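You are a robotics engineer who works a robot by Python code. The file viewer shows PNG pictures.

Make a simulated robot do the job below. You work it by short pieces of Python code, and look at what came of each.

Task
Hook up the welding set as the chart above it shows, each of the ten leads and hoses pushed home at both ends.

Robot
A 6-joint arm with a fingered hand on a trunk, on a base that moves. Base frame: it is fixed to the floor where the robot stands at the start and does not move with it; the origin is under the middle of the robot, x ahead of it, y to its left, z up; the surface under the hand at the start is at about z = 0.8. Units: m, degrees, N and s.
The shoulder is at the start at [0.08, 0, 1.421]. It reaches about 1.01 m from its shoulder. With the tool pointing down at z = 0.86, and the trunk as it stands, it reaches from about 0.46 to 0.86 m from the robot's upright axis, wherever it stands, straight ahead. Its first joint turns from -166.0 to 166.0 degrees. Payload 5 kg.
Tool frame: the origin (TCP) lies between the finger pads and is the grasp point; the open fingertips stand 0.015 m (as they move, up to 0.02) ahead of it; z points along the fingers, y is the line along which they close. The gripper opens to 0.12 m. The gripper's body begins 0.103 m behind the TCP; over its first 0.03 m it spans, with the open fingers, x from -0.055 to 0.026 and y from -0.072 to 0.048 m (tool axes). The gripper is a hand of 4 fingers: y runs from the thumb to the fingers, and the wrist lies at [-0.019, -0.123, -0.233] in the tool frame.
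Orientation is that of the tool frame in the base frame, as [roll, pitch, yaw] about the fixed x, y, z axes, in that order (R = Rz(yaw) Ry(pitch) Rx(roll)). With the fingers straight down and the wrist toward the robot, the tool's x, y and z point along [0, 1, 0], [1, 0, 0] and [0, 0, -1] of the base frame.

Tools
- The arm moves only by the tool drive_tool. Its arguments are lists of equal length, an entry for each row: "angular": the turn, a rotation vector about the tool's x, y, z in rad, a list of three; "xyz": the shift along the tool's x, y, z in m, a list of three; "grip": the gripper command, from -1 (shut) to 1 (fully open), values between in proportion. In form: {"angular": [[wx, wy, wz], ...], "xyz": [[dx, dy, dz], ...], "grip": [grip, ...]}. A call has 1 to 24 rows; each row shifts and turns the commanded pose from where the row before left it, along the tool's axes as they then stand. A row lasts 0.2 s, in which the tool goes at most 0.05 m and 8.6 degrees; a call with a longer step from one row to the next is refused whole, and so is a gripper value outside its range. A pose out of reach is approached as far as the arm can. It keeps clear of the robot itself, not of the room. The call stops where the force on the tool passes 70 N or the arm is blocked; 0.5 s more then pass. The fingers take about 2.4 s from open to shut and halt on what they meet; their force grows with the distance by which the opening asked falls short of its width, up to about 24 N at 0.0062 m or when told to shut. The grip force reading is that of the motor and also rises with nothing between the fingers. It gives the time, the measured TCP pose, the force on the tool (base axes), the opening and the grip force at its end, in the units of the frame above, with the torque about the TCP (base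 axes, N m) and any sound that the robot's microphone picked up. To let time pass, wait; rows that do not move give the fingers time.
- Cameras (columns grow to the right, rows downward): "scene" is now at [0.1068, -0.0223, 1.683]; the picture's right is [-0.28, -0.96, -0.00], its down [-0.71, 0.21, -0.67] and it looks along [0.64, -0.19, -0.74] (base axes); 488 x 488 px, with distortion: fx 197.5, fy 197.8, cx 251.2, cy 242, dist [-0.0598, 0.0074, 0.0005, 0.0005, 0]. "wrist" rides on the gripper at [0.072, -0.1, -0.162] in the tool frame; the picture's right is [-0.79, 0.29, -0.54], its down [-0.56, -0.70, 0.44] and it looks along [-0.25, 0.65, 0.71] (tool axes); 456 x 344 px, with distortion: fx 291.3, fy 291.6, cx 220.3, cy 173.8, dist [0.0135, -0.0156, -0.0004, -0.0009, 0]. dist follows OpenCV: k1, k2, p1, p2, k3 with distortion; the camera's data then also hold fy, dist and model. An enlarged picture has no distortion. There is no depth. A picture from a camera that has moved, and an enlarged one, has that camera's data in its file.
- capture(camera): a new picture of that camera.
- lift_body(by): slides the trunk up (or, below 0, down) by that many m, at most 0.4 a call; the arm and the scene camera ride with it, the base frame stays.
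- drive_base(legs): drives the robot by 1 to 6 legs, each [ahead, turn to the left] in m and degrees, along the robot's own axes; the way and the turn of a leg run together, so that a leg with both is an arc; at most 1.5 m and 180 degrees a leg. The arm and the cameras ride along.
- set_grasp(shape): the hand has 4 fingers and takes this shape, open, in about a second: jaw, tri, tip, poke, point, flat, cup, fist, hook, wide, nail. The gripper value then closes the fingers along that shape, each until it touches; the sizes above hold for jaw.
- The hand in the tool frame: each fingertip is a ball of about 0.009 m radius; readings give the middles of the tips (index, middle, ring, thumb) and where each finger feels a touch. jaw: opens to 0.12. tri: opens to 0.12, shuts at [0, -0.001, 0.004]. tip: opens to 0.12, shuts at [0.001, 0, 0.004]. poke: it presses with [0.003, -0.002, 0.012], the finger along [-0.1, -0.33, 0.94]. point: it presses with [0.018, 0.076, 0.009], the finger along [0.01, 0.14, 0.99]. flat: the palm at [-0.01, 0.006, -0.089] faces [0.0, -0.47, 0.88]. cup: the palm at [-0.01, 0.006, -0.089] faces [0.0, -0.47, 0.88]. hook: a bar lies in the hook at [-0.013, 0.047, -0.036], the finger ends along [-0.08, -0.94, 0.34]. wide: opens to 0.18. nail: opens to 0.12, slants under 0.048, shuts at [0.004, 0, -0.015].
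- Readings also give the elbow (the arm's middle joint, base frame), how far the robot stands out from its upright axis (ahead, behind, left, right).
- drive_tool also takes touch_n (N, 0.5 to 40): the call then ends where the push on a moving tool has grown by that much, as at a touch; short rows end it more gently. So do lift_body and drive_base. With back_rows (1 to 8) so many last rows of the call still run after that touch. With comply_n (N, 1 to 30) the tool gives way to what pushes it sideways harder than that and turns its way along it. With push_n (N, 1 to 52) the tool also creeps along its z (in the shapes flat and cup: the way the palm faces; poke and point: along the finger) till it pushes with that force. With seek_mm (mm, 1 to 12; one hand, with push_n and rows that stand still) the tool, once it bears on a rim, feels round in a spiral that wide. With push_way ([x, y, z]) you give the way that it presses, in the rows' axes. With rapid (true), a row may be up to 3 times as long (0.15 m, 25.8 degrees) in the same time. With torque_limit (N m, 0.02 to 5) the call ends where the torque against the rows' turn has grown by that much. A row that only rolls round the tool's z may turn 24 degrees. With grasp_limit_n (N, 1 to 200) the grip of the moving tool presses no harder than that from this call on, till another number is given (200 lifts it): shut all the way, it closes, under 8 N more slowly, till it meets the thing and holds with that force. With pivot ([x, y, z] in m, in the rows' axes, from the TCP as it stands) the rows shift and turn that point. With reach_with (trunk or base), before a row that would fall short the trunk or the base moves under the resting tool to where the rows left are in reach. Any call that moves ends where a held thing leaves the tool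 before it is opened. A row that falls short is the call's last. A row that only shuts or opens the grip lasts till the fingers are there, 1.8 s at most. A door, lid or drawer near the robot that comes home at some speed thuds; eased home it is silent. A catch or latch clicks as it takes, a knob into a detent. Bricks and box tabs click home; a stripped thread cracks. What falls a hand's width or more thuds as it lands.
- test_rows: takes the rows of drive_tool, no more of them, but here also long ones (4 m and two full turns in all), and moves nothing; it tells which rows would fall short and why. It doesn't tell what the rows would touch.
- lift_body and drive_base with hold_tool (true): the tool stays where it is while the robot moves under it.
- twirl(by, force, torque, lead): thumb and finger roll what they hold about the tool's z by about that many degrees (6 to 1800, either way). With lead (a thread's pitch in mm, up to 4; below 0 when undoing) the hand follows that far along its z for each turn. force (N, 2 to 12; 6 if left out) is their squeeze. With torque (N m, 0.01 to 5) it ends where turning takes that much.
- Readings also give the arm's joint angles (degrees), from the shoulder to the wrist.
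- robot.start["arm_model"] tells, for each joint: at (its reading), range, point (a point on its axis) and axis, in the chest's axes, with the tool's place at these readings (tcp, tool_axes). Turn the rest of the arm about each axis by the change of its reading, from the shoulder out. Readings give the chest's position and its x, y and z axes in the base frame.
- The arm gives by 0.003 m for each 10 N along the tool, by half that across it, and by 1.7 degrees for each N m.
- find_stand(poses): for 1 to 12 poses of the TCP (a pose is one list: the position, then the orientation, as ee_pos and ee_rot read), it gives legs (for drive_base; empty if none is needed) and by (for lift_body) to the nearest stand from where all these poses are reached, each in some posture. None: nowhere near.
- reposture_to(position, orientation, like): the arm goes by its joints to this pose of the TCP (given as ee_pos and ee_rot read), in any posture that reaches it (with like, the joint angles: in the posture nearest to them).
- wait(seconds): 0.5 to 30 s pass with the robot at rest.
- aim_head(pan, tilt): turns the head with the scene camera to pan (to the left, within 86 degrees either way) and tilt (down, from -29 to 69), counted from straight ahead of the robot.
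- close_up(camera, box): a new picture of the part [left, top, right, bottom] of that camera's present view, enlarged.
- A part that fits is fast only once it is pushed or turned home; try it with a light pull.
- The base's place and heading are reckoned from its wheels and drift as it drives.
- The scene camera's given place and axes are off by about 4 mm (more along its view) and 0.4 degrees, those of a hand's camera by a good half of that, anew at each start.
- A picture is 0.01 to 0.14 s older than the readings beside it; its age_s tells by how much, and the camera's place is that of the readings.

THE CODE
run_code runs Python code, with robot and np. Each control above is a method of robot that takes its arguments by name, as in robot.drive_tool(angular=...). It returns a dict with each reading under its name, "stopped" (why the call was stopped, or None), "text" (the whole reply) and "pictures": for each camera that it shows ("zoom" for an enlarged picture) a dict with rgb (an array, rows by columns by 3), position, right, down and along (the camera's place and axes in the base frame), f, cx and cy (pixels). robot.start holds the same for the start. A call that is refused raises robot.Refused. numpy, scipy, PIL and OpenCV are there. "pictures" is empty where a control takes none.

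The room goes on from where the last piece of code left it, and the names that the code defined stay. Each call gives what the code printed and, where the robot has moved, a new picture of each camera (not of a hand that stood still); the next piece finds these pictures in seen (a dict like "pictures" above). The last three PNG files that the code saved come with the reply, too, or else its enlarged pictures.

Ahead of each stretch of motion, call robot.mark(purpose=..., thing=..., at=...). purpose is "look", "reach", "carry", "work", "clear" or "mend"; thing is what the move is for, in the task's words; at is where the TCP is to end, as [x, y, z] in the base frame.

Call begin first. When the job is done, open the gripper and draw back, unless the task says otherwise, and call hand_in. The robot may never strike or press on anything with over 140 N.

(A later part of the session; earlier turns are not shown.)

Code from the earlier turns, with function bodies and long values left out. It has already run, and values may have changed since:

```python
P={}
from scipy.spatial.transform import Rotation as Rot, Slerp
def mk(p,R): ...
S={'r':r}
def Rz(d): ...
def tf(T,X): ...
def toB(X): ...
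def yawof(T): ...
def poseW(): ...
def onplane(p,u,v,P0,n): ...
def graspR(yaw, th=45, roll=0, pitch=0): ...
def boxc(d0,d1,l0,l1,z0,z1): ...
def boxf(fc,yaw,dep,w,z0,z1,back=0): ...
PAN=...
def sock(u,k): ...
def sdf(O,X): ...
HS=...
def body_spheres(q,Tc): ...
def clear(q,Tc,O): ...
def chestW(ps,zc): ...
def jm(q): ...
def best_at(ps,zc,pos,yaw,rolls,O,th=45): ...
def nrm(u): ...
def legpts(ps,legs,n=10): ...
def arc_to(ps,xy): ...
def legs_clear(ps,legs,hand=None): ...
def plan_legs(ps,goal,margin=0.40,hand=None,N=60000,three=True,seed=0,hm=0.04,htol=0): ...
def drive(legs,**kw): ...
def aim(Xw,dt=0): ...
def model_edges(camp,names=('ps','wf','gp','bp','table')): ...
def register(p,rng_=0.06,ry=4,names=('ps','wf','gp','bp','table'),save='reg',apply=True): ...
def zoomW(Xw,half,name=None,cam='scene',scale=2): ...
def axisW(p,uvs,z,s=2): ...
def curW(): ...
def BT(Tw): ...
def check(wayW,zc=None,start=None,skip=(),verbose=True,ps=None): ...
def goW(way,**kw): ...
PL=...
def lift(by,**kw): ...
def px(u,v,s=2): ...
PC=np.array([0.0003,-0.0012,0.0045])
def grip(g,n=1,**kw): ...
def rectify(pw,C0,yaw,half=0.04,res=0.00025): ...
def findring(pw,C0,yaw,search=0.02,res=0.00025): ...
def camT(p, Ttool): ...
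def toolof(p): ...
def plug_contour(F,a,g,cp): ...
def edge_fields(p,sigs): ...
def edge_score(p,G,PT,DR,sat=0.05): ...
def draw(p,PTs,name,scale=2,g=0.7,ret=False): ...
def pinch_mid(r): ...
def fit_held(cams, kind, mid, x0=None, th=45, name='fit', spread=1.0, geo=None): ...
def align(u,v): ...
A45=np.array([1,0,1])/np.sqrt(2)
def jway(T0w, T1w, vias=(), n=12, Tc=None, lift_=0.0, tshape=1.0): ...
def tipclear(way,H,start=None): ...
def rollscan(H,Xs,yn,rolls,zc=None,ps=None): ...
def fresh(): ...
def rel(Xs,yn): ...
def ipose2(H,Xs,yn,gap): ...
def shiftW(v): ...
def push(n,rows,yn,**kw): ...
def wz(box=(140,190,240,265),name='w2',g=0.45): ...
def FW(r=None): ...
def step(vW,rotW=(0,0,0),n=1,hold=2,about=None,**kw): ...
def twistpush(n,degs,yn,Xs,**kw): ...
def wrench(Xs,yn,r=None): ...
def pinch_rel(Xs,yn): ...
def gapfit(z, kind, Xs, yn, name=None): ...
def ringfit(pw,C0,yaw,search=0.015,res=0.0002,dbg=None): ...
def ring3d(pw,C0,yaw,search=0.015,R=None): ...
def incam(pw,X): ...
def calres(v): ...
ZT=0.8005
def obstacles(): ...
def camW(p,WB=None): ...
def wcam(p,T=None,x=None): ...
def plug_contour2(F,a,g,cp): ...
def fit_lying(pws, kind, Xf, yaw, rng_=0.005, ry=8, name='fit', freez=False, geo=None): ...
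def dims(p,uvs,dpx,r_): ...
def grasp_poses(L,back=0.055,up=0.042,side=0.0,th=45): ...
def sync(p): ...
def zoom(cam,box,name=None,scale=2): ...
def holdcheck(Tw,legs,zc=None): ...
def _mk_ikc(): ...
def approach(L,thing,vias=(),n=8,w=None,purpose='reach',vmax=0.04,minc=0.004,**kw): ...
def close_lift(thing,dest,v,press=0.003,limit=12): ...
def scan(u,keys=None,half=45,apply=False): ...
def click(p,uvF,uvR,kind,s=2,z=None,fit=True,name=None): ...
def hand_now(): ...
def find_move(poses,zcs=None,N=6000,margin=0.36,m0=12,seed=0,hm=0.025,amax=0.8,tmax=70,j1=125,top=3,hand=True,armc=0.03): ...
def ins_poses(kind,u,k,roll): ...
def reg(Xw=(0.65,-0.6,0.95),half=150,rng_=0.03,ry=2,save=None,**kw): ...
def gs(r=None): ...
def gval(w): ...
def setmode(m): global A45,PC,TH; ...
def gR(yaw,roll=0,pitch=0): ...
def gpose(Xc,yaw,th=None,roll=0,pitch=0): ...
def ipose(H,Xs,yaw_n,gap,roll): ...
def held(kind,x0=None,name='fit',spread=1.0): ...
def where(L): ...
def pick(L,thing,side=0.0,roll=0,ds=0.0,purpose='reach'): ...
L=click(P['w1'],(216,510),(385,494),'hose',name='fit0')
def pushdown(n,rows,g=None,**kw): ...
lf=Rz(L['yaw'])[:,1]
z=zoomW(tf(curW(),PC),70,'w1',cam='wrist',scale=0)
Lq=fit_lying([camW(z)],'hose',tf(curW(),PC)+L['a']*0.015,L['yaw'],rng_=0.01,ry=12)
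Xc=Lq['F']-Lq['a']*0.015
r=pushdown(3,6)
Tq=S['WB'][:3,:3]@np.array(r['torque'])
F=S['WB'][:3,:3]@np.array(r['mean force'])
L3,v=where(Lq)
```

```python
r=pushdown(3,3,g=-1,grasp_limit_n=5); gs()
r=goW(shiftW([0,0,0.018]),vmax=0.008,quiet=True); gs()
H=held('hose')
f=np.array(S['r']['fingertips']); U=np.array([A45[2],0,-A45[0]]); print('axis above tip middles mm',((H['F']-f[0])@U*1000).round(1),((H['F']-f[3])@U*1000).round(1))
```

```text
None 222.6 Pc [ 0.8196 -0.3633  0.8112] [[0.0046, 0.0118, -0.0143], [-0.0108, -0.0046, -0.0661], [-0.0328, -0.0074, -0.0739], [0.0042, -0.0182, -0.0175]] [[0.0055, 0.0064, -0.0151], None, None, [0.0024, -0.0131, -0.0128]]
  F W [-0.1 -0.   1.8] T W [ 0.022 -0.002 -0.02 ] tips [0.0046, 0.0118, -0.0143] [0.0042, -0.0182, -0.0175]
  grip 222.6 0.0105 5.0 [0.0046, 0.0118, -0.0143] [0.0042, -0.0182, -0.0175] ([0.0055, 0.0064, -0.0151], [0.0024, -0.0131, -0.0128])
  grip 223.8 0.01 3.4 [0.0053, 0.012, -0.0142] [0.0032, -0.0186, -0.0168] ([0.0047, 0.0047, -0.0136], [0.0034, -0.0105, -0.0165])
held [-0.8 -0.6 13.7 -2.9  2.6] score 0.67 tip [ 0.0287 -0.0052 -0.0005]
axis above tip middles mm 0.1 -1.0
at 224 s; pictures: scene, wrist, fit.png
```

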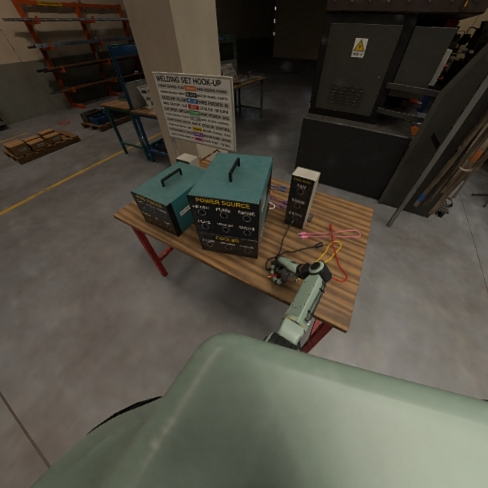

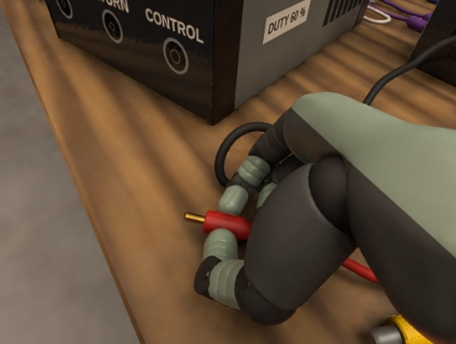

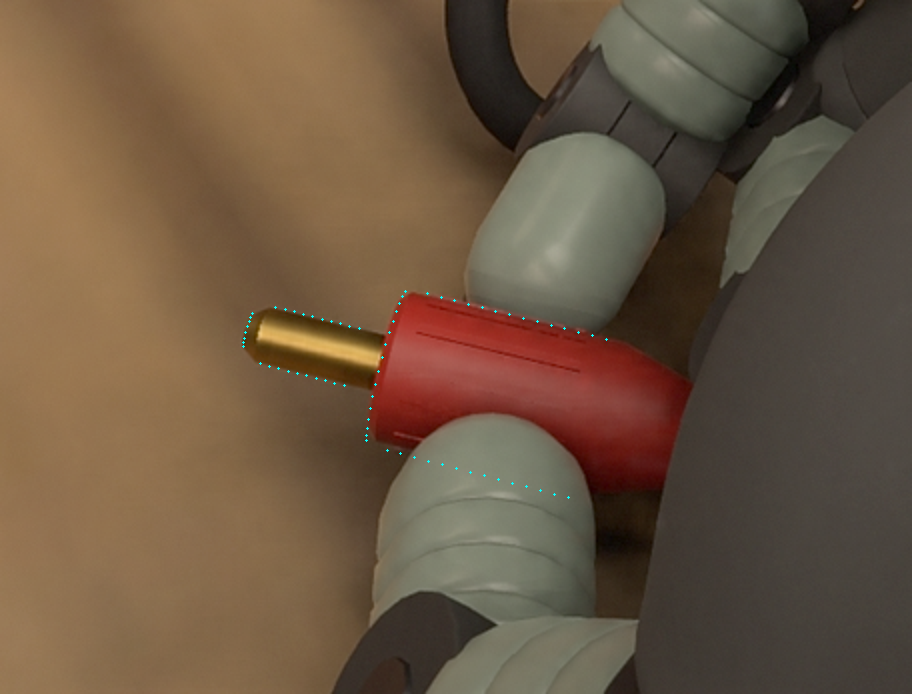

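```python
def depth():
    f=np.array(S['r']['fingertips']); U=np.array([A45[2],0,-A45[0]]); print('  axis above tip middles mm',((H['F']-f[0])@U*1000).round(1),((H['F']-f[3])@U*1000).round(1))
r=grip(-1,n=8,grasp_limit_n=12); H=held('hose',x0=H['x'],spread=0.6,name=None); depth()
for i in range(2):
    if S['r'].get('touch') is None: break
    r=robot.wait(seconds=2.0); S['r']=r; gs(); H=held('hose',name='fit%d'%i,x0=H['x'],spread=0.6); depth()
```

```text
stopped: None | time_s: 225.5 | ee_pos: [1.3021, 0.084, 0.8118] | force: [0.0, 0.9, 0.3] | grip_width: 0.0088 | gripper_force: 4.9 | fingertips: [[0.0053, 0.012, -0.0142], [-0.0112, -0.0023, -0.0668], [-0.0324, -0.0061, -0.0759], [0.0034, -0.018, -0.0159]] | touch: [[0.0046, 0.006, -0.0137], None, None, [0.0033, -0.0102, -0.0162]]
held [-1.2 -1.  13.9 -3.9  2.6] score 0.69 tip [ 0.0285 -0.0052  0.0001]
  axis above tip middles mm -0.5 -0.9
  grip 227.5 0.009 5.1 [0.0053, 0.012, -0.0142] [0.0035, -0.0184, -0.0175] ([0.0051, 0.0061, -0.0138], [0.0035, -0.0098, -0.0165])
held [-1.5 -1.2 14.1 -1.6  2.1] score 0.69 tip [ 0.0289 -0.0042  0.0003]
  axis above tip middles mm -0.3 -2.2
  grip 229.5 0.009 5.3 [0.0053, 0.012, -0.0142] [0.0035, -0.0184, -0.0175] ([0.0049, 0.0056, -0.0137], [0.0035, -0.0112, -0.0161])
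held [-0.8 -0.5 14.1 -1.2  2.4] score 0.70 tip [ 0.0292 -0.0043 -0.0001]
  axis above tip middles mm 0.1 -1.8
at 230 s; pictures: scene, wrist, fit0.png, fit1.png
```

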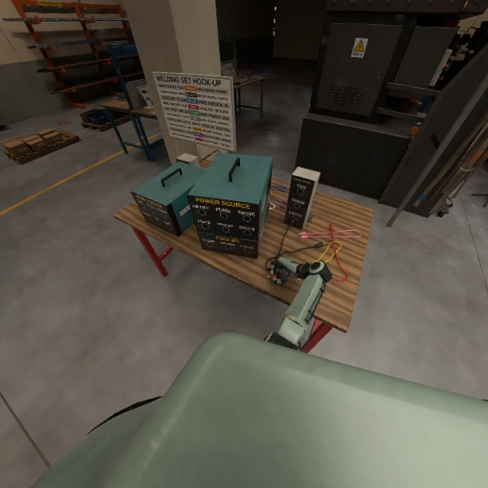

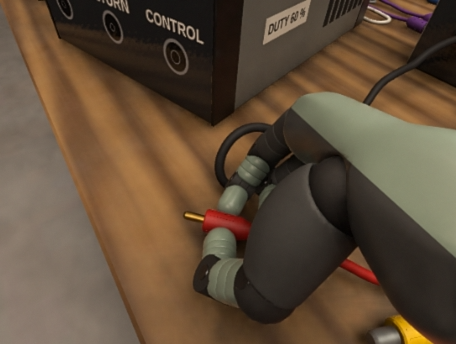

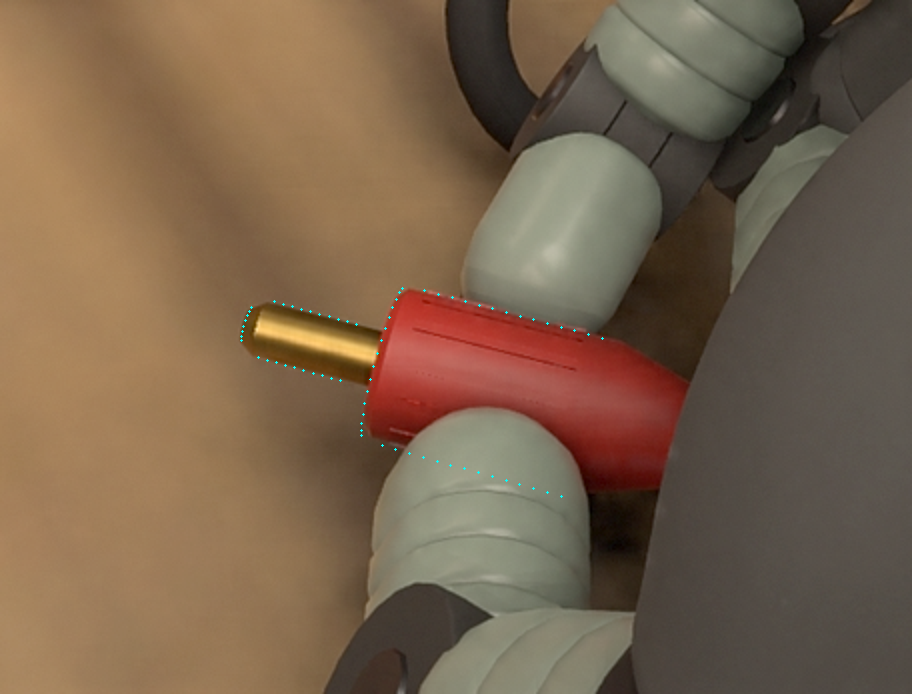

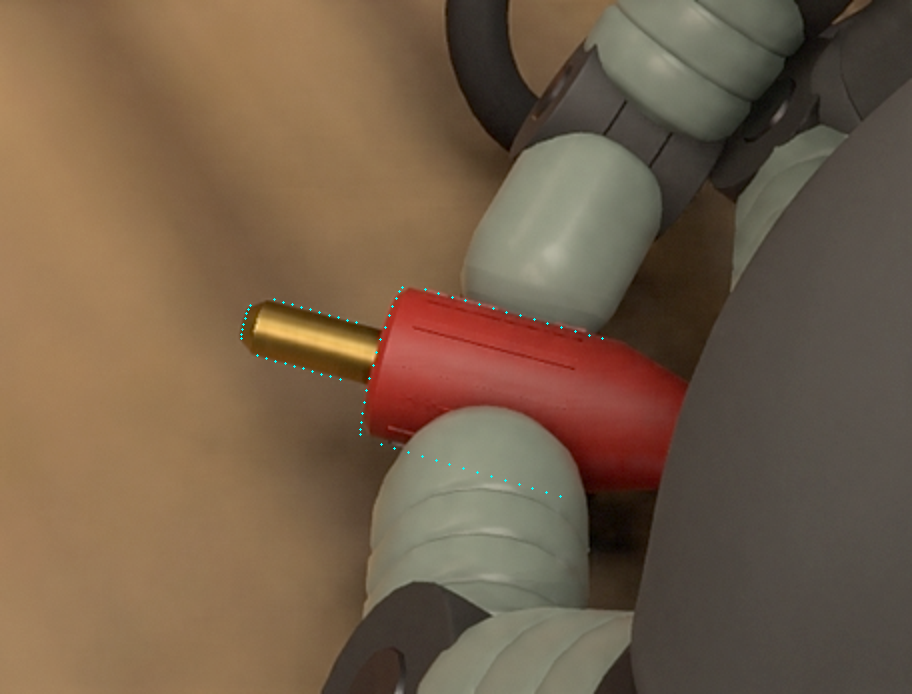

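```python
robot.mark(purpose='carry',thing='red hose to COOLER: RETURN',at=toB(sock('ps','RETURN')).tolist())
T1=gpose([0.845,-0.42,0.838],-85); way=jway(curW(),T1,n=3); check(way)
r=goW(way,vmax=0.015,wmax=5,quiet=True); gs(); print(r['stopped'])
if not r['stopped']: H=held('hose',x0=H['x'],spread=1.0); depth()
```

```text
joint margin 32 [107.  25.  68.  46. -83. -33.] clear 0.020 ('table', 'idx') max step 6 end q [ 96.   7.  95.  27. -63.   9.]
  grip 231.8 0.0088 5.6 [0.0053, 0.012, -0.0142] [0.0036, -0.0175, -0.0171] ([0.0042, 0.0063, -0.0147], [0.0046, -0.0096, -0.0156])
None
held [-1.5 -1.7 13.8 -7.2  1.6] score 0.69 tip [ 0.0282 -0.0067  0.0007]
  axis above tip middles mm -0.9 -2.5
at 232 s; pictures: scene, wrist, fit.png
```

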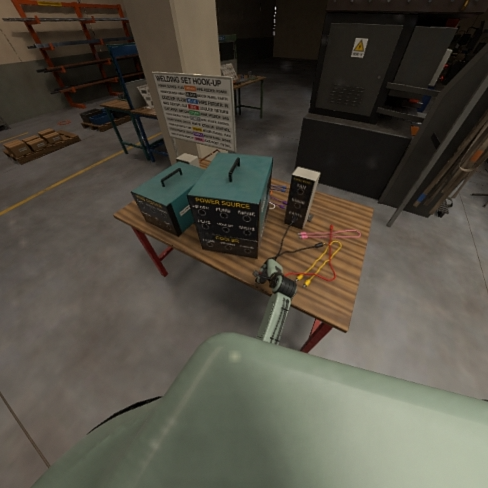

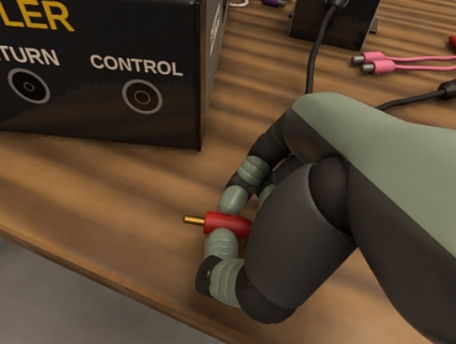

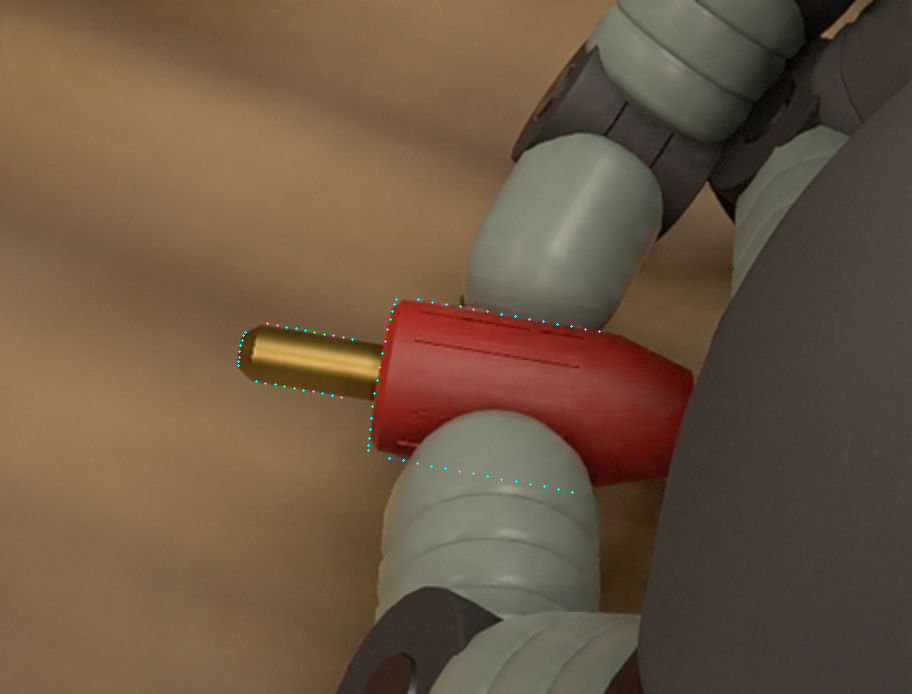

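```python
r=grip(gval(0.004),n=5,grasp_limit_n=12); gs()
if not r['stopped']: H=held('hose',x0=H['x'],spread=1.0); depth()
```

```text
stopped: None | time_s: 235.5 | ee_pos: [1.3011, 0.0224, 0.8221] | force: [0.4, -0.3, -0.4] | grip_width: 0.0089 | gripper_force: 5.3 | fingertips: [[0.0053, 0.012, -0.0142], [-0.0105, -0.0032, -0.0677], [-0.0323, -0.0042, -0.077], [0.0027, -0.0178, -0.0154]] | touch: [[0.0039, 0.0057, -0.0158], None, None, [0.004, -0.0098, -0.0152]]
  grip 235.5 0.0089 5.3 [0.0053, 0.012, -0.0142] [0.0027, -0.0178, -0.0154] ([0.0039, 0.0057, -0.0158], [0.004, -0.0098, -0.0152])
held [-1.2 -1.5 14.5 -8.8  2.2] score 0.70 tip [ 0.0284 -0.0078  0.0003]
  axis above tip middles mm -0.6 -0.3
at 236 s; pictures: scene, wrist, fit.png
```

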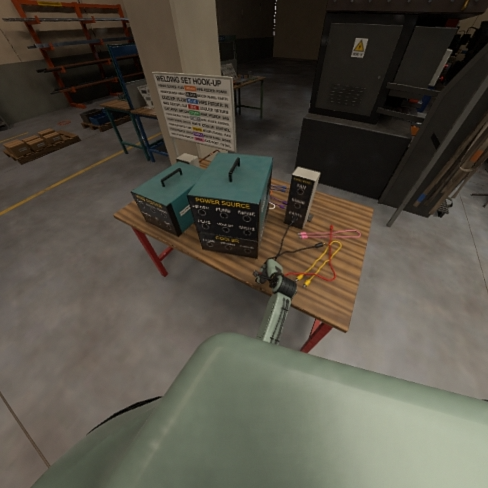

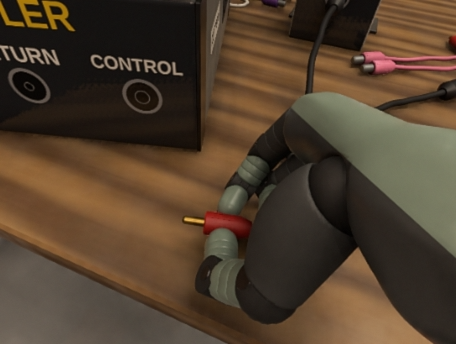

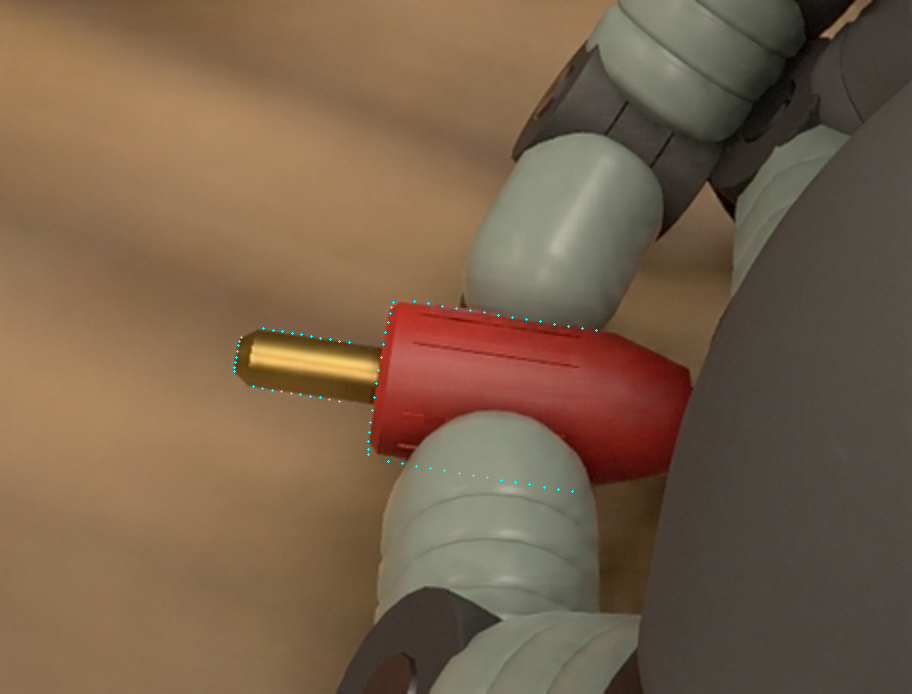

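```python
r=grip(-1,n=4,grasp_limit_n=24); gs()
if not r['stopped']: H=held('hose',x0=H['x'],spread=1.0); depth()
```

```text
stopped: None | time_s: 239.1 | ee_pos: [1.3011, 0.0224, 0.8221] | force: [-0.9, -0.2, 0.4] | grip_width: 0.008 | gripper_force: 10.9 | fingertips: [[0.006, 0.0121, -0.0137], [-0.0109, -0.0035, -0.0691], [-0.0328, -0.0047, -0.0781], [0.0015, -0.0184, -0.0162]] | touch: [[0.0047, 0.0056, -0.0138], None, None, [0.0049, -0.0113, -0.0135]]
  grip 239.1 0.008 10.9 [0.006, 0.0121, -0.0137] [0.0015, -0.0184, -0.0162] ([0.0047, 0.0056, -0.0138], [0.0049, -0.0113, -0.0135])
held [ -0.6  -0.7  13.  -10.1   3. ] score 0.68 tip [ 0.0285 -0.0084  0.0003]
  axis above tip middles mm -0.7 -0.4
at 239 s; pictures: scene, wrist, fit.png
```

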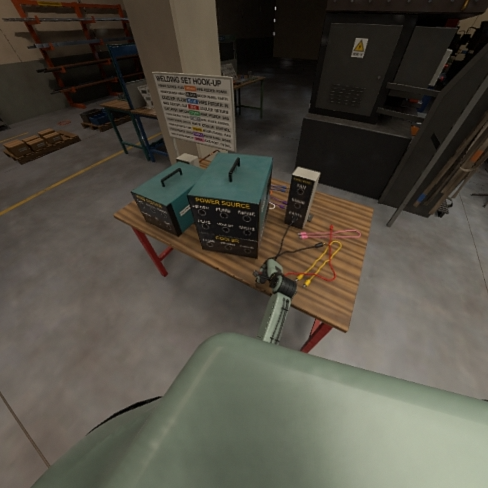

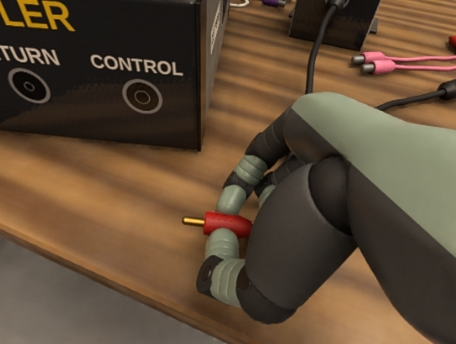

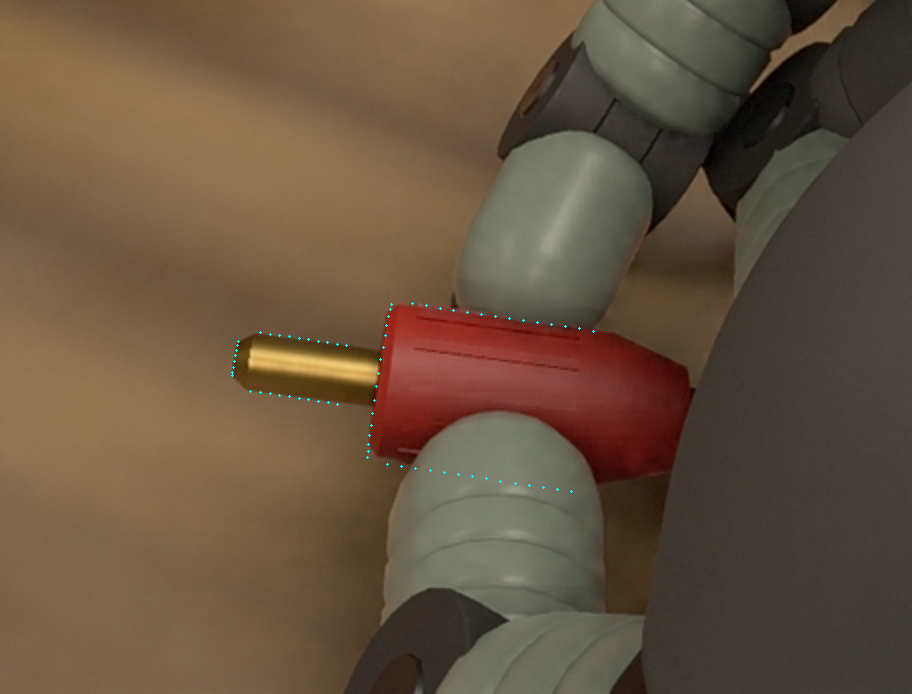

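```python
T1=gpose([0.875,-0.55,0.858],-122); way=jway(curW(),T1,[[0.87,-0.49,0.85]],n=4); check(way); tipclear(way,H)
r=goW(way,vmax=0.022,wmax=5,quiet=True); gs(); print(r['stopped'])
if not r['stopped']: H=held('hose',x0=H['x'],spread=1.2); depth()
```

```text
joint margin 33 [ 75.   8. 102.  -8. -70.  56.] clear 0.032 ('table', 'idx') max step 9 end q [ 63.   8.  98. -28. -67.  84.]
tip clear 0.039 table 0 / 15
  grip 244.2 0.0056 24.3 [0.0055, 0.011, -0.0124] [0.0021, -0.017, -0.0173] ([0.0028, 0.0049, -0.0096], [0.0024, -0.0096, -0.0107])
None
held [ 0.3 -0.7 13.8 -5.1  6.6] score 0.73 tip [ 0.0281 -0.0046  0.0028]
  axis above tip middles mm -2.6 -5.0
at 244 s; pictures: scene, wrist, fit.png
```

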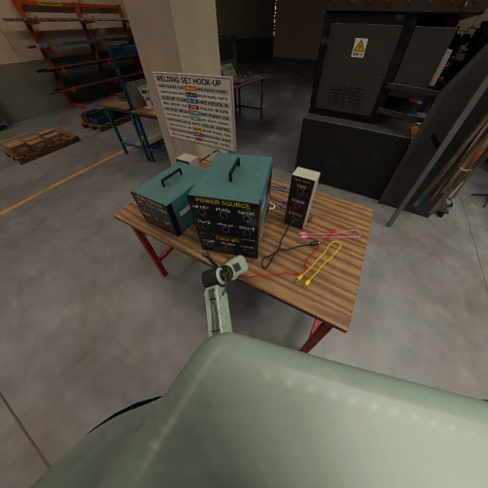

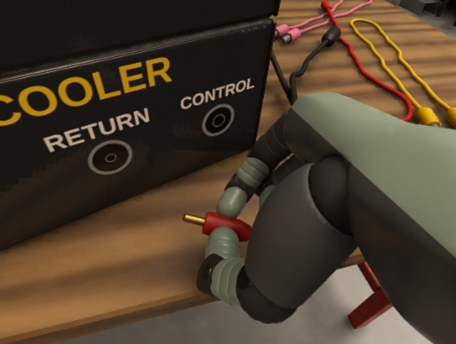

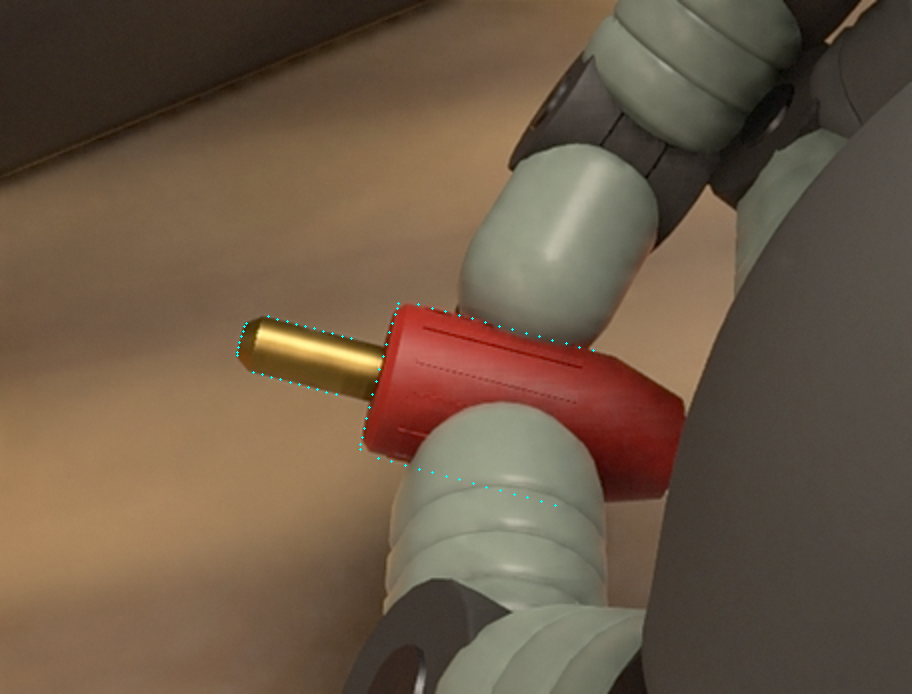

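```python
def seesock(u,k,half=55,pic=None,name=None,apply=True,search=0.012):
    z=zoomW(sock(u,k),half,'wr',cam='wrist',scale=0) if pic is None else pic; o=ring3d(camW(z),sock(u,k),PAN[u]['yaw'],search)
    if o is None: print('ring not found'); return None
    d=Rz(-PAN[u]['yaw'])@(o['P']-sock(u,k)); print('ring',u,k,o['P'],'off model (out,side,up) mm',(d*1000).round(1),'n',o['n'],'res %.3f'%o['res']); return o['P']
pw_=seen['wrist']
Xs=seesock('ps','RETURN',pic=pw_); X2=seesock('ps','CONTROL',pic=pw_); print(np.degrees(np.arctan2(*(X2-Xs)[[1,0]]))-90,np.linalg.norm(X2-Xs))
Xs=seesock('ps','RETURN'); yn=16.5
T1=ipose(H,Xs,yn,0.018,10); way=jway(curW(),T1,[tf(T1,[0,0,0])+nrm('ps')*0.015],n=4); ck=check(way+[ipose(H,Xs,yn,-0.005,10)]); tipclear(way,H)
if ck and ck[0]>3 and ck[1]>0.008:
    r=goW(way,vmax=0.022,wmax=7,grasp_limit_n=12); gs()
    if not r['stopped']: H=held('hose',x0=H['x'],spread=1.2); depth(); Xs=seesock('ps','RETURN'); rel(Xs,yn)
```

```text
ring ps RETURN [ 0.7953 -0.6242  0.8583] off model (out,side,up) mm [-1.3  7.4 -0.5] n 90 res 0.025
ring ps CONTROL [ 0.7672 -0.528   0.8586] off model (out,side,up) mm [-1.   6.9 -0.2] n 90 res 0.074
16.30145151267638 0.10020071762047897
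ring ps RETURN [ 0.7958 -0.624   0.8582] off model (out,side,up) mm [-0.8  7.5 -0.6] n 90 res 0.017
joint margin 19 [ 56.  34.  64. -35. -96. 130.] clear -0.005 ('ps', 'cam') max step 6 end q [ 57.  39.  55. -35. -93. 132.]
tip clear 0.017 ps 13 / 14
at 247 s; pictures: 310_zoom.png
```

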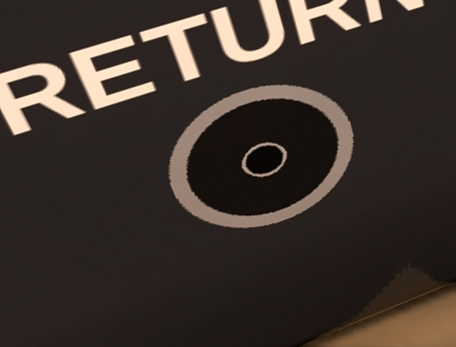

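```python
H=held('hose',x0=H['x'],spread=1.2); depth()
def ipose(H,Xs,yaw_n,gap,roll,pitch=0):
    R=graspR(yaw_n+180,TH,roll,pitch)@align(H['a'],A45); return mk(Xs+Rz(yaw_n)[:,0]*gap-R@H['tip'],R)
for roll in (-10,0,10,25):
  for pit in (0,4):
    T=ipose(H,Xs,yn,-0.004,roll,pit); c=tf(T,[0.074,-0.105,-0.167]); print(roll,pit,'camera gap %.3f'%((c-Xs)@nrm('ps')),'height',c[2].round(3))
```

```text
held [-0.5 -0.6 13.3 -3.2  5.2] score 0.70 tip [ 0.0275 -0.0045  0.0031]
  axis above tip middles mm -2.9 -5.2
-10 0 camera gap 0.025 height 1.01
-10 4 camera gap 0.036 height 1.008
0 0 camera gap 0.025 height 1.031
0 4 camera gap 0.037 height 1.028
10 0 camera gap 0.025 height 1.046
10 4 camera gap 0.038 height 1.044
25 0 camera gap 0.025 height 1.058
25 4 camera gap 0.039 height 1.056
at 249 s; pictures: fit.png
```

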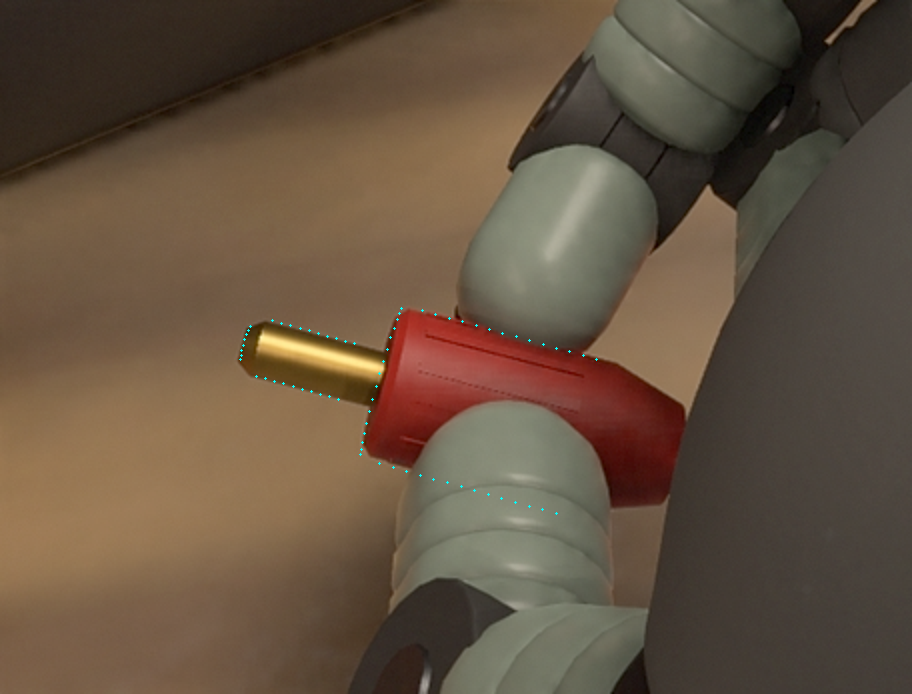

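```python
HS[12]=[0.074,-0.105,-0.167,0.019]
T1=ipose(H,Xs,yn,0.018,10,2); way=jway(curW(),T1,[tf(T1,[0,0,0])+nrm('ps')*0.015],n=4)
r=goW(way,vmax=0.022,wmax=7,grasp_limit_n=14); gs()
if not r['stopped']: H=held('hose',x0=H['x'],spread=1.2); depth(); Xs=seesock('ps','RETURN',search=0.014); rel(Xs,yn)
```

```text
stopped: None | time_s: 253.8 | ee_pos: [1.2231, -0.145, 0.8452] | ee_rot: [-168.6, -28.0, 165.4] | force: [0.3, 0.5, 0.5] | torque: [0.02, 0.02, 0.05] | grip_width: 0.0073 | gripper_force: 10.6 | joint angles: [55.1, 32.5, 0.0, 65.5, -37.0, -93.4, 132.2] | robot x, y, heading: [1.8868, 0.0813, -99.8] | stands out: [0.485, 0.296, 0.338, 0.626]
  err mm [ 0.0436  0.5714 -2.1459] deg 0.27
  grip 253.8 0.0073 10.6 [0.0054, 0.0107, -0.0137] [0.001, -0.018, -0.0154] ([0.0001, 0.0037, -0.0085], [0.0046, -0.0122, -0.0091])
held [ 1.3 -0.2 13.8 -3.1  4.8] score 0.75 tip [ 0.0279 -0.0045  0.0045]
  axis above tip middles mm -4.8 -3.9
ring ps RETURN [ 0.7978 -0.6233  0.8584] off model (out,side,up) mm [ 1.3  7.5 -0.4] n 90 res 0.027
tip gap/side/up mm [15.4  1.8 -2. ] axis side/up deg [0.2 1.7]
at 256 s; pictures: scene, wrist, fit.png
```

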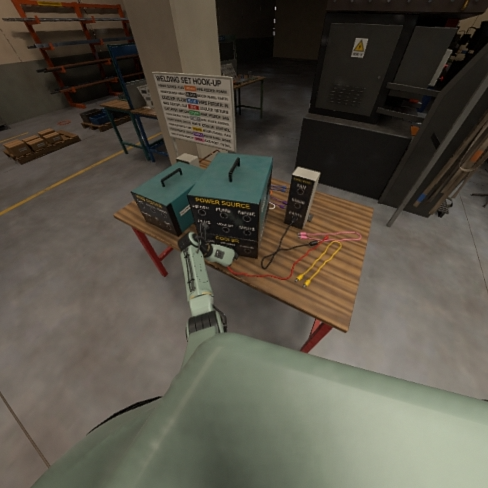

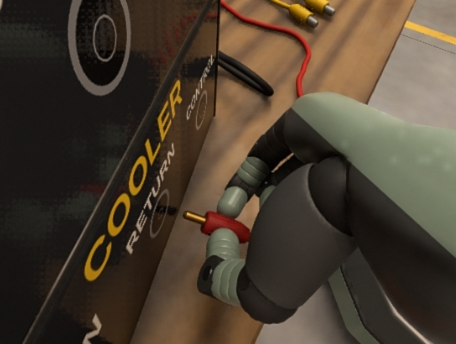

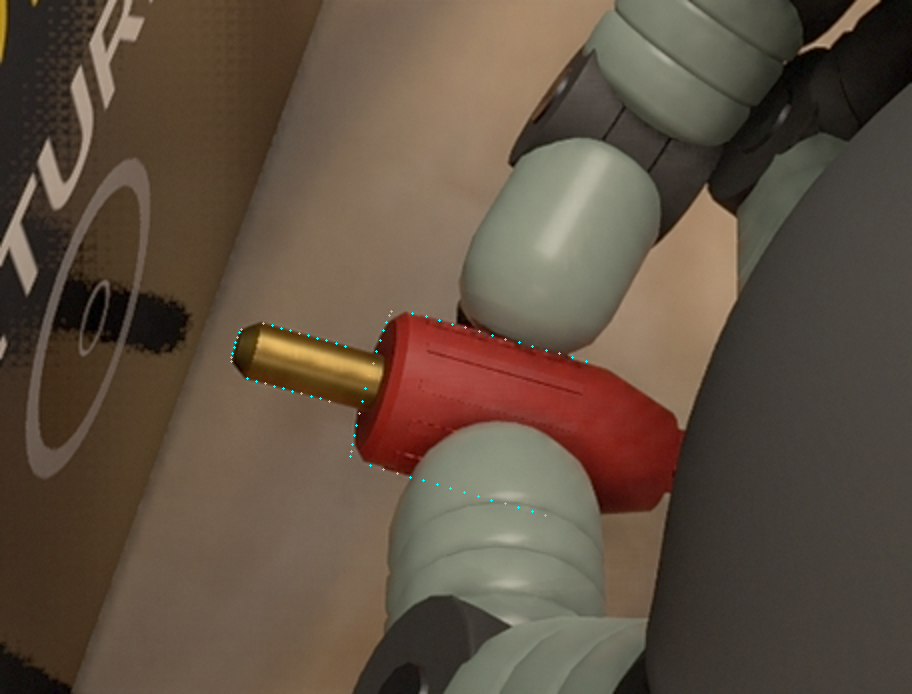

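```python
def plug_contour(F,a,g,cp):
    v=cp-F; h=v@a; v=v-a*h; D=np.linalg.norm(v); v/=D; w=np.cross(a,v); PT=[];DR=[]
    for r_,s0,s1,n in ((g['r'],-0.002,-g['body']+0.002,14),(g['pr'],0.004,g['pin']-0.002,10)):
        for sg in (-1,1):
            nn=v*(r_/D)+sg*w*np.sqrt(1-(r_/D)**2); s=np.linspace(s0,s1,n)[:,None]
            PT.append(F+a*s+nn*r_); DR.append(np.tile(a,(n,1)))
    # outline of the front rim: near half seen from behind, far half seen from ahead; 0.8 mm chamfer
    if h>0: an=np.r_[np.linspace(100,145,8),np.linspace(215,260,8)]
    else: an=np.linspace(-70,70,16)
    for r_,s,angs in ((g['r']-0.0007,0,an),(g['pr']-0.0012,g['pin'],np.linspace(-60,60,8)+(180 if h>g['pin'] else 0))):
        t=np.radians(angs)[:,None]; PT.append(F+a*s+r_*(np.cos(t)*v+np.sin(t)*w)); DR.append(-np.sin(t)*v+np.cos(t)*w)
    t=np.radians(np.linspace(-70,70,10))[:,None]; PT.append(F-a*0.0008+g['r']*(np.cos(t)*v+np.sin(t)*w)); DR.append(-np.sin(t)*v+np.cos(t)*w)
    return np.vstack(PT),np.vstack(DR),None
PL['hose']=dict(r=0.008,body=0.023,cone=0.008,pin=0.0155,pr=0.003)
z=P['w1']; mid=H['mid']
for pit in (5,15,25):
    Hh=fit_held([wcam(z,np.eye(4))],'hose',mid,x0=[0,0,13.8,-8,pit],spread=0.7,th=TH,name='fit%d'%pit)
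zs=zoomW(Xs,40,'s1')
```

```text
held [  1.1   0.3  13.3 -10.3  16.5] score 0.77 tip [ 0.0299 -0.0081 -0.0014]
held [  1.    0.3  13.3 -10.3  16.5] score 0.78 tip [ 0.0299 -0.0082 -0.0015]
held [  1.    0.4  13.3 -10.3  16.6] score 0.78 tip [ 0.0299 -0.0082 -0.0016]
at 258 s; pictures: fit15.png, fit25.png, s1.png
```

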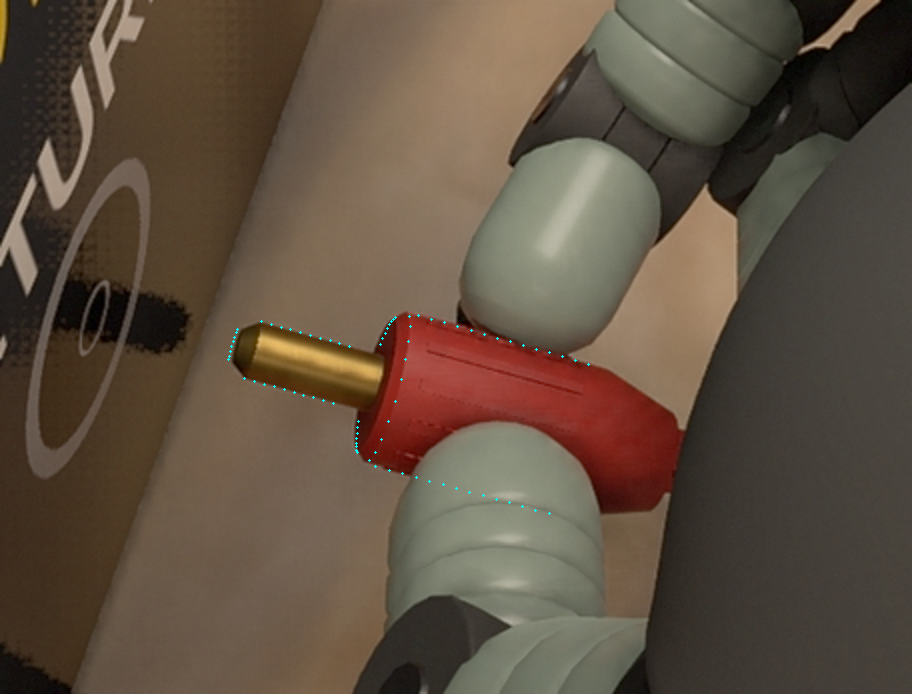

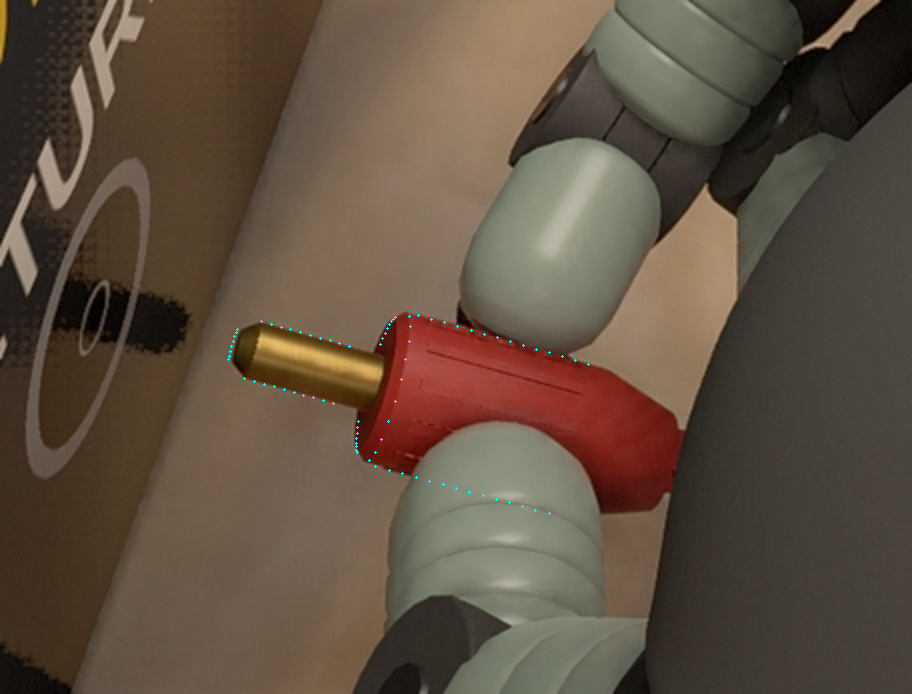

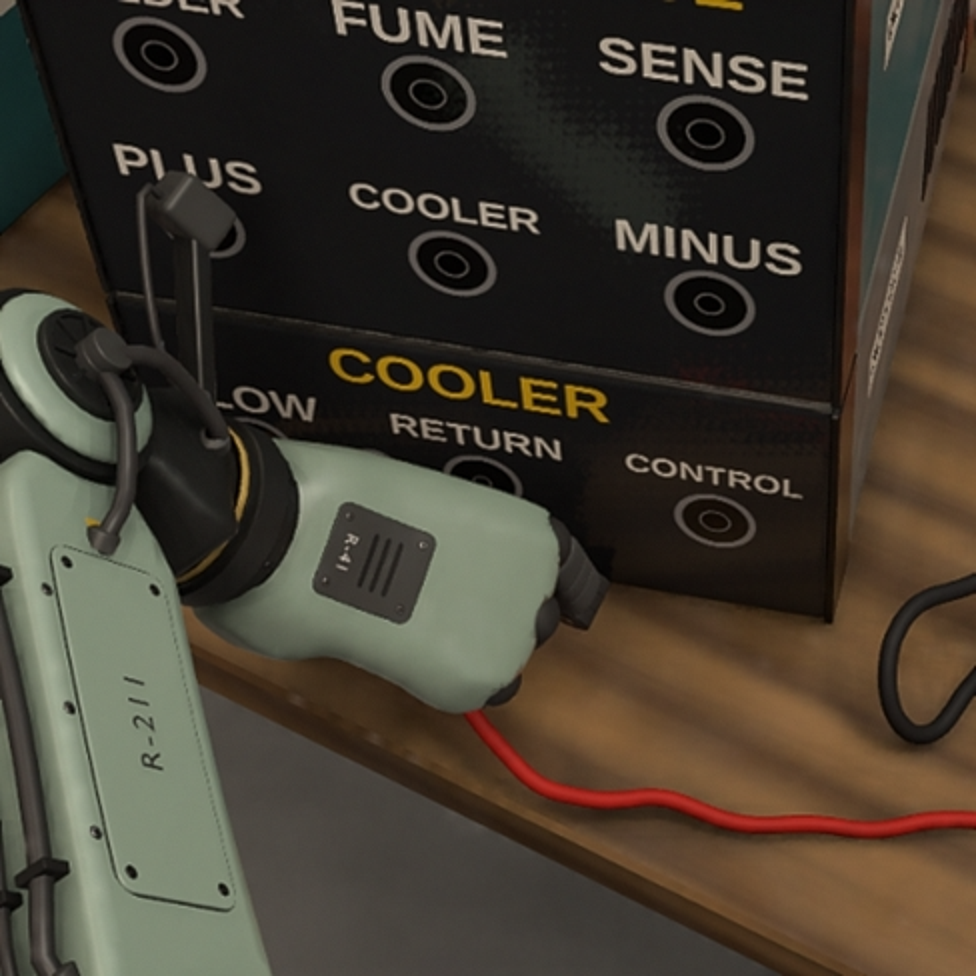

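```python
H=held('hose',x0=Hh['x'],spread=0.6,name=None); gs()
Xs=seesock('ps','RETURN',search=0.014); rel(Xs,yn)
def tippose(H,Xs,yn,gap,frac=1.0):
    Tw=curW(); n=Rz(yn)[:,0]; rv=Rot.from_matrix(align(Tw[:3,:3]@H['a'],-n)).as_rotvec()*frac; R=Rot.from_rotvec(rv).as_matrix()@Tw[:3,:3]; return mk(Xs+n*gap-R@H['tip'],R)
Ta=tippose(H,Xs,yn,0.006,0.2); Tb=tippose(H,Xs,yn,-0.007,0.2); print('camera gap',(tf(Tb,HS[12,:3])-Xs)@nrm('ps'))
robot.mark(purpose='work',thing='red hose into COOLER: RETURN',at=toB(Tb[:3,3]).tolist())
r=goW([Ta,Tb],vmax=0.004,touch_n=3,quiet=True); print(r['stopped'],r.get('heard')); gs(); FW()
z=wz((150,175,260,258)); rel(Xs,yn)
```

```text
held [ 2.6 -1.1 14.4 -4.2 16.5] score 0.74 tip [ 0.0305 -0.0038  0.0002]
  grip 253.8 0.0073 10.6 [0.0054, 0.0107, -0.0137] [0.001, -0.018, -0.0154] ([0.0001, 0.0037, -0.0085], [0.0046, -0.0122, -0.0091])
ring ps RETURN [ 0.7978 -0.6234  0.8585] off model (out,side,up) mm [ 1.3  7.5 -0.3] n 89 res 0.026
tip gap/side/up mm [15.2  3.3  2.9] axis side/up deg [ 1.1 13.4]
camera gap 0.02228016219722377
stopped in row 7: the force on the tool changed by as much as was asked; the commanded pose now lies on the row's line, as far along as the tool got None
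  grip 264.5 0.0057 14.0 [0.0081, 0.0107, -0.0138] [0.0021, -0.0175, -0.0166] ([0.004, 0.0056, -0.0083], [0.0059, -0.0101, -0.0089])
  F W [ 1.6  2.5 -1.8] T W [-0.033 -0.025  0.   ] tips [0.0081, 0.0107, -0.0138] [0.0021, -0.0175, -0.0166]
tip gap/side/up mm [-0.7  0.9 -1.6] axis side/up deg [ 0.9 10.4]
at 265 s; pictures: scene, wrist, w2.png
```

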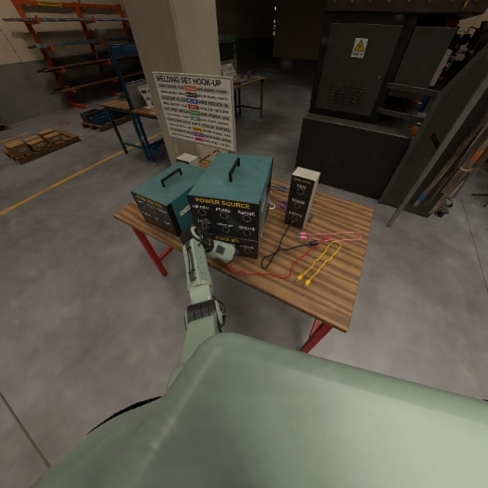

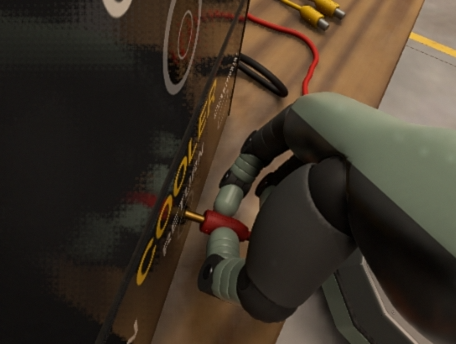

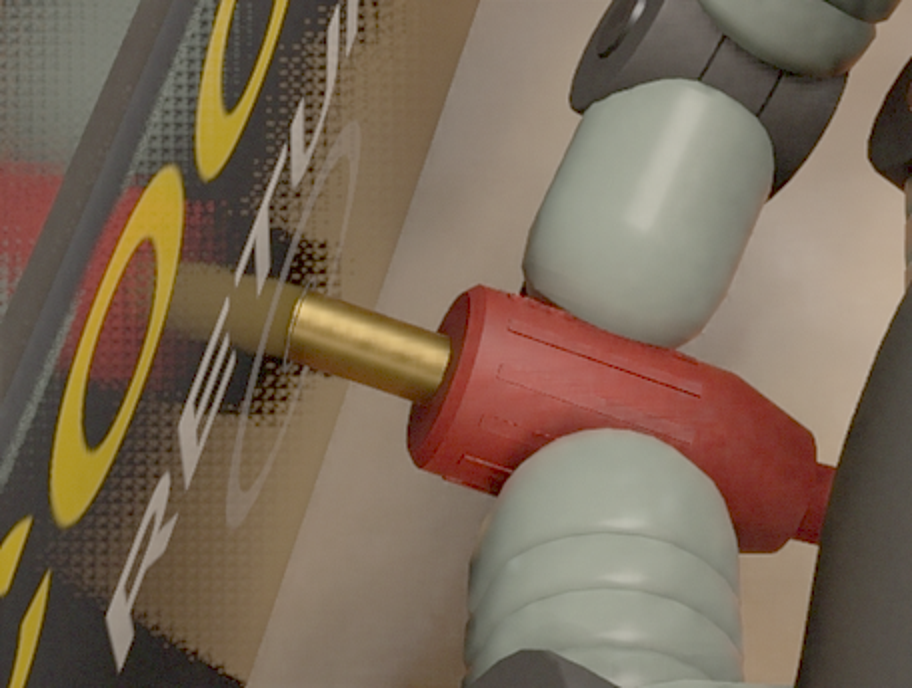

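```python
v=pinch_rel(Xs,yn); print(v)
mv=Rz(yn)@np.array([-0.001,-v[1]/1000,-v[2]/1000+0.002])
r=step(mv,n=4,hold=2); gs(); print(pinch_rel(Xs,yn)); print(Rz(-yn)@S['WB'][:3,:3]@np.array(r['mean force']))
z=wz((150,175,260,258)); H=fit_held([wcam(z,np.eye(4))],'hose',pinch_mid(S['r']),x0=[0,0,13.5,-4,8],spread=1.5,th=TH); rel(Xs,yn)
```

```text
[26.1256  0.3123 -4.8752]
   None 266.0 TCP W [ 0.8203 -0.616   0.8489] {}
  F W [ 2.5  4.6 -5.5] T W [-0.049 -0.064 -0.02 ] tips [0.0079, 0.0106, -0.0125] [0.0008, -0.0164, -0.0163]
  grip 266.0 0.005 13.4 [0.0079, 0.0106, -0.0125] [0.0008, -0.0164, -0.0163] ([0.0087, 0.0052, -0.0077], [0.005, -0.01, -0.0084])
[20.8006  0.174   0.8733]
[ 3.7529  3.7055 -5.46  ]
held [-0.  -0.4  7.8  0.2 -4.3] score 0.62 tip [ 0.0254 -0.0024  0.0061]
tip gap/side/up mm [-1.3  2.2 -3.5] axis side/up deg [  1.9 -11.2]
at 266 s; pictures: scene, wrist, w2.png, fit.png
```

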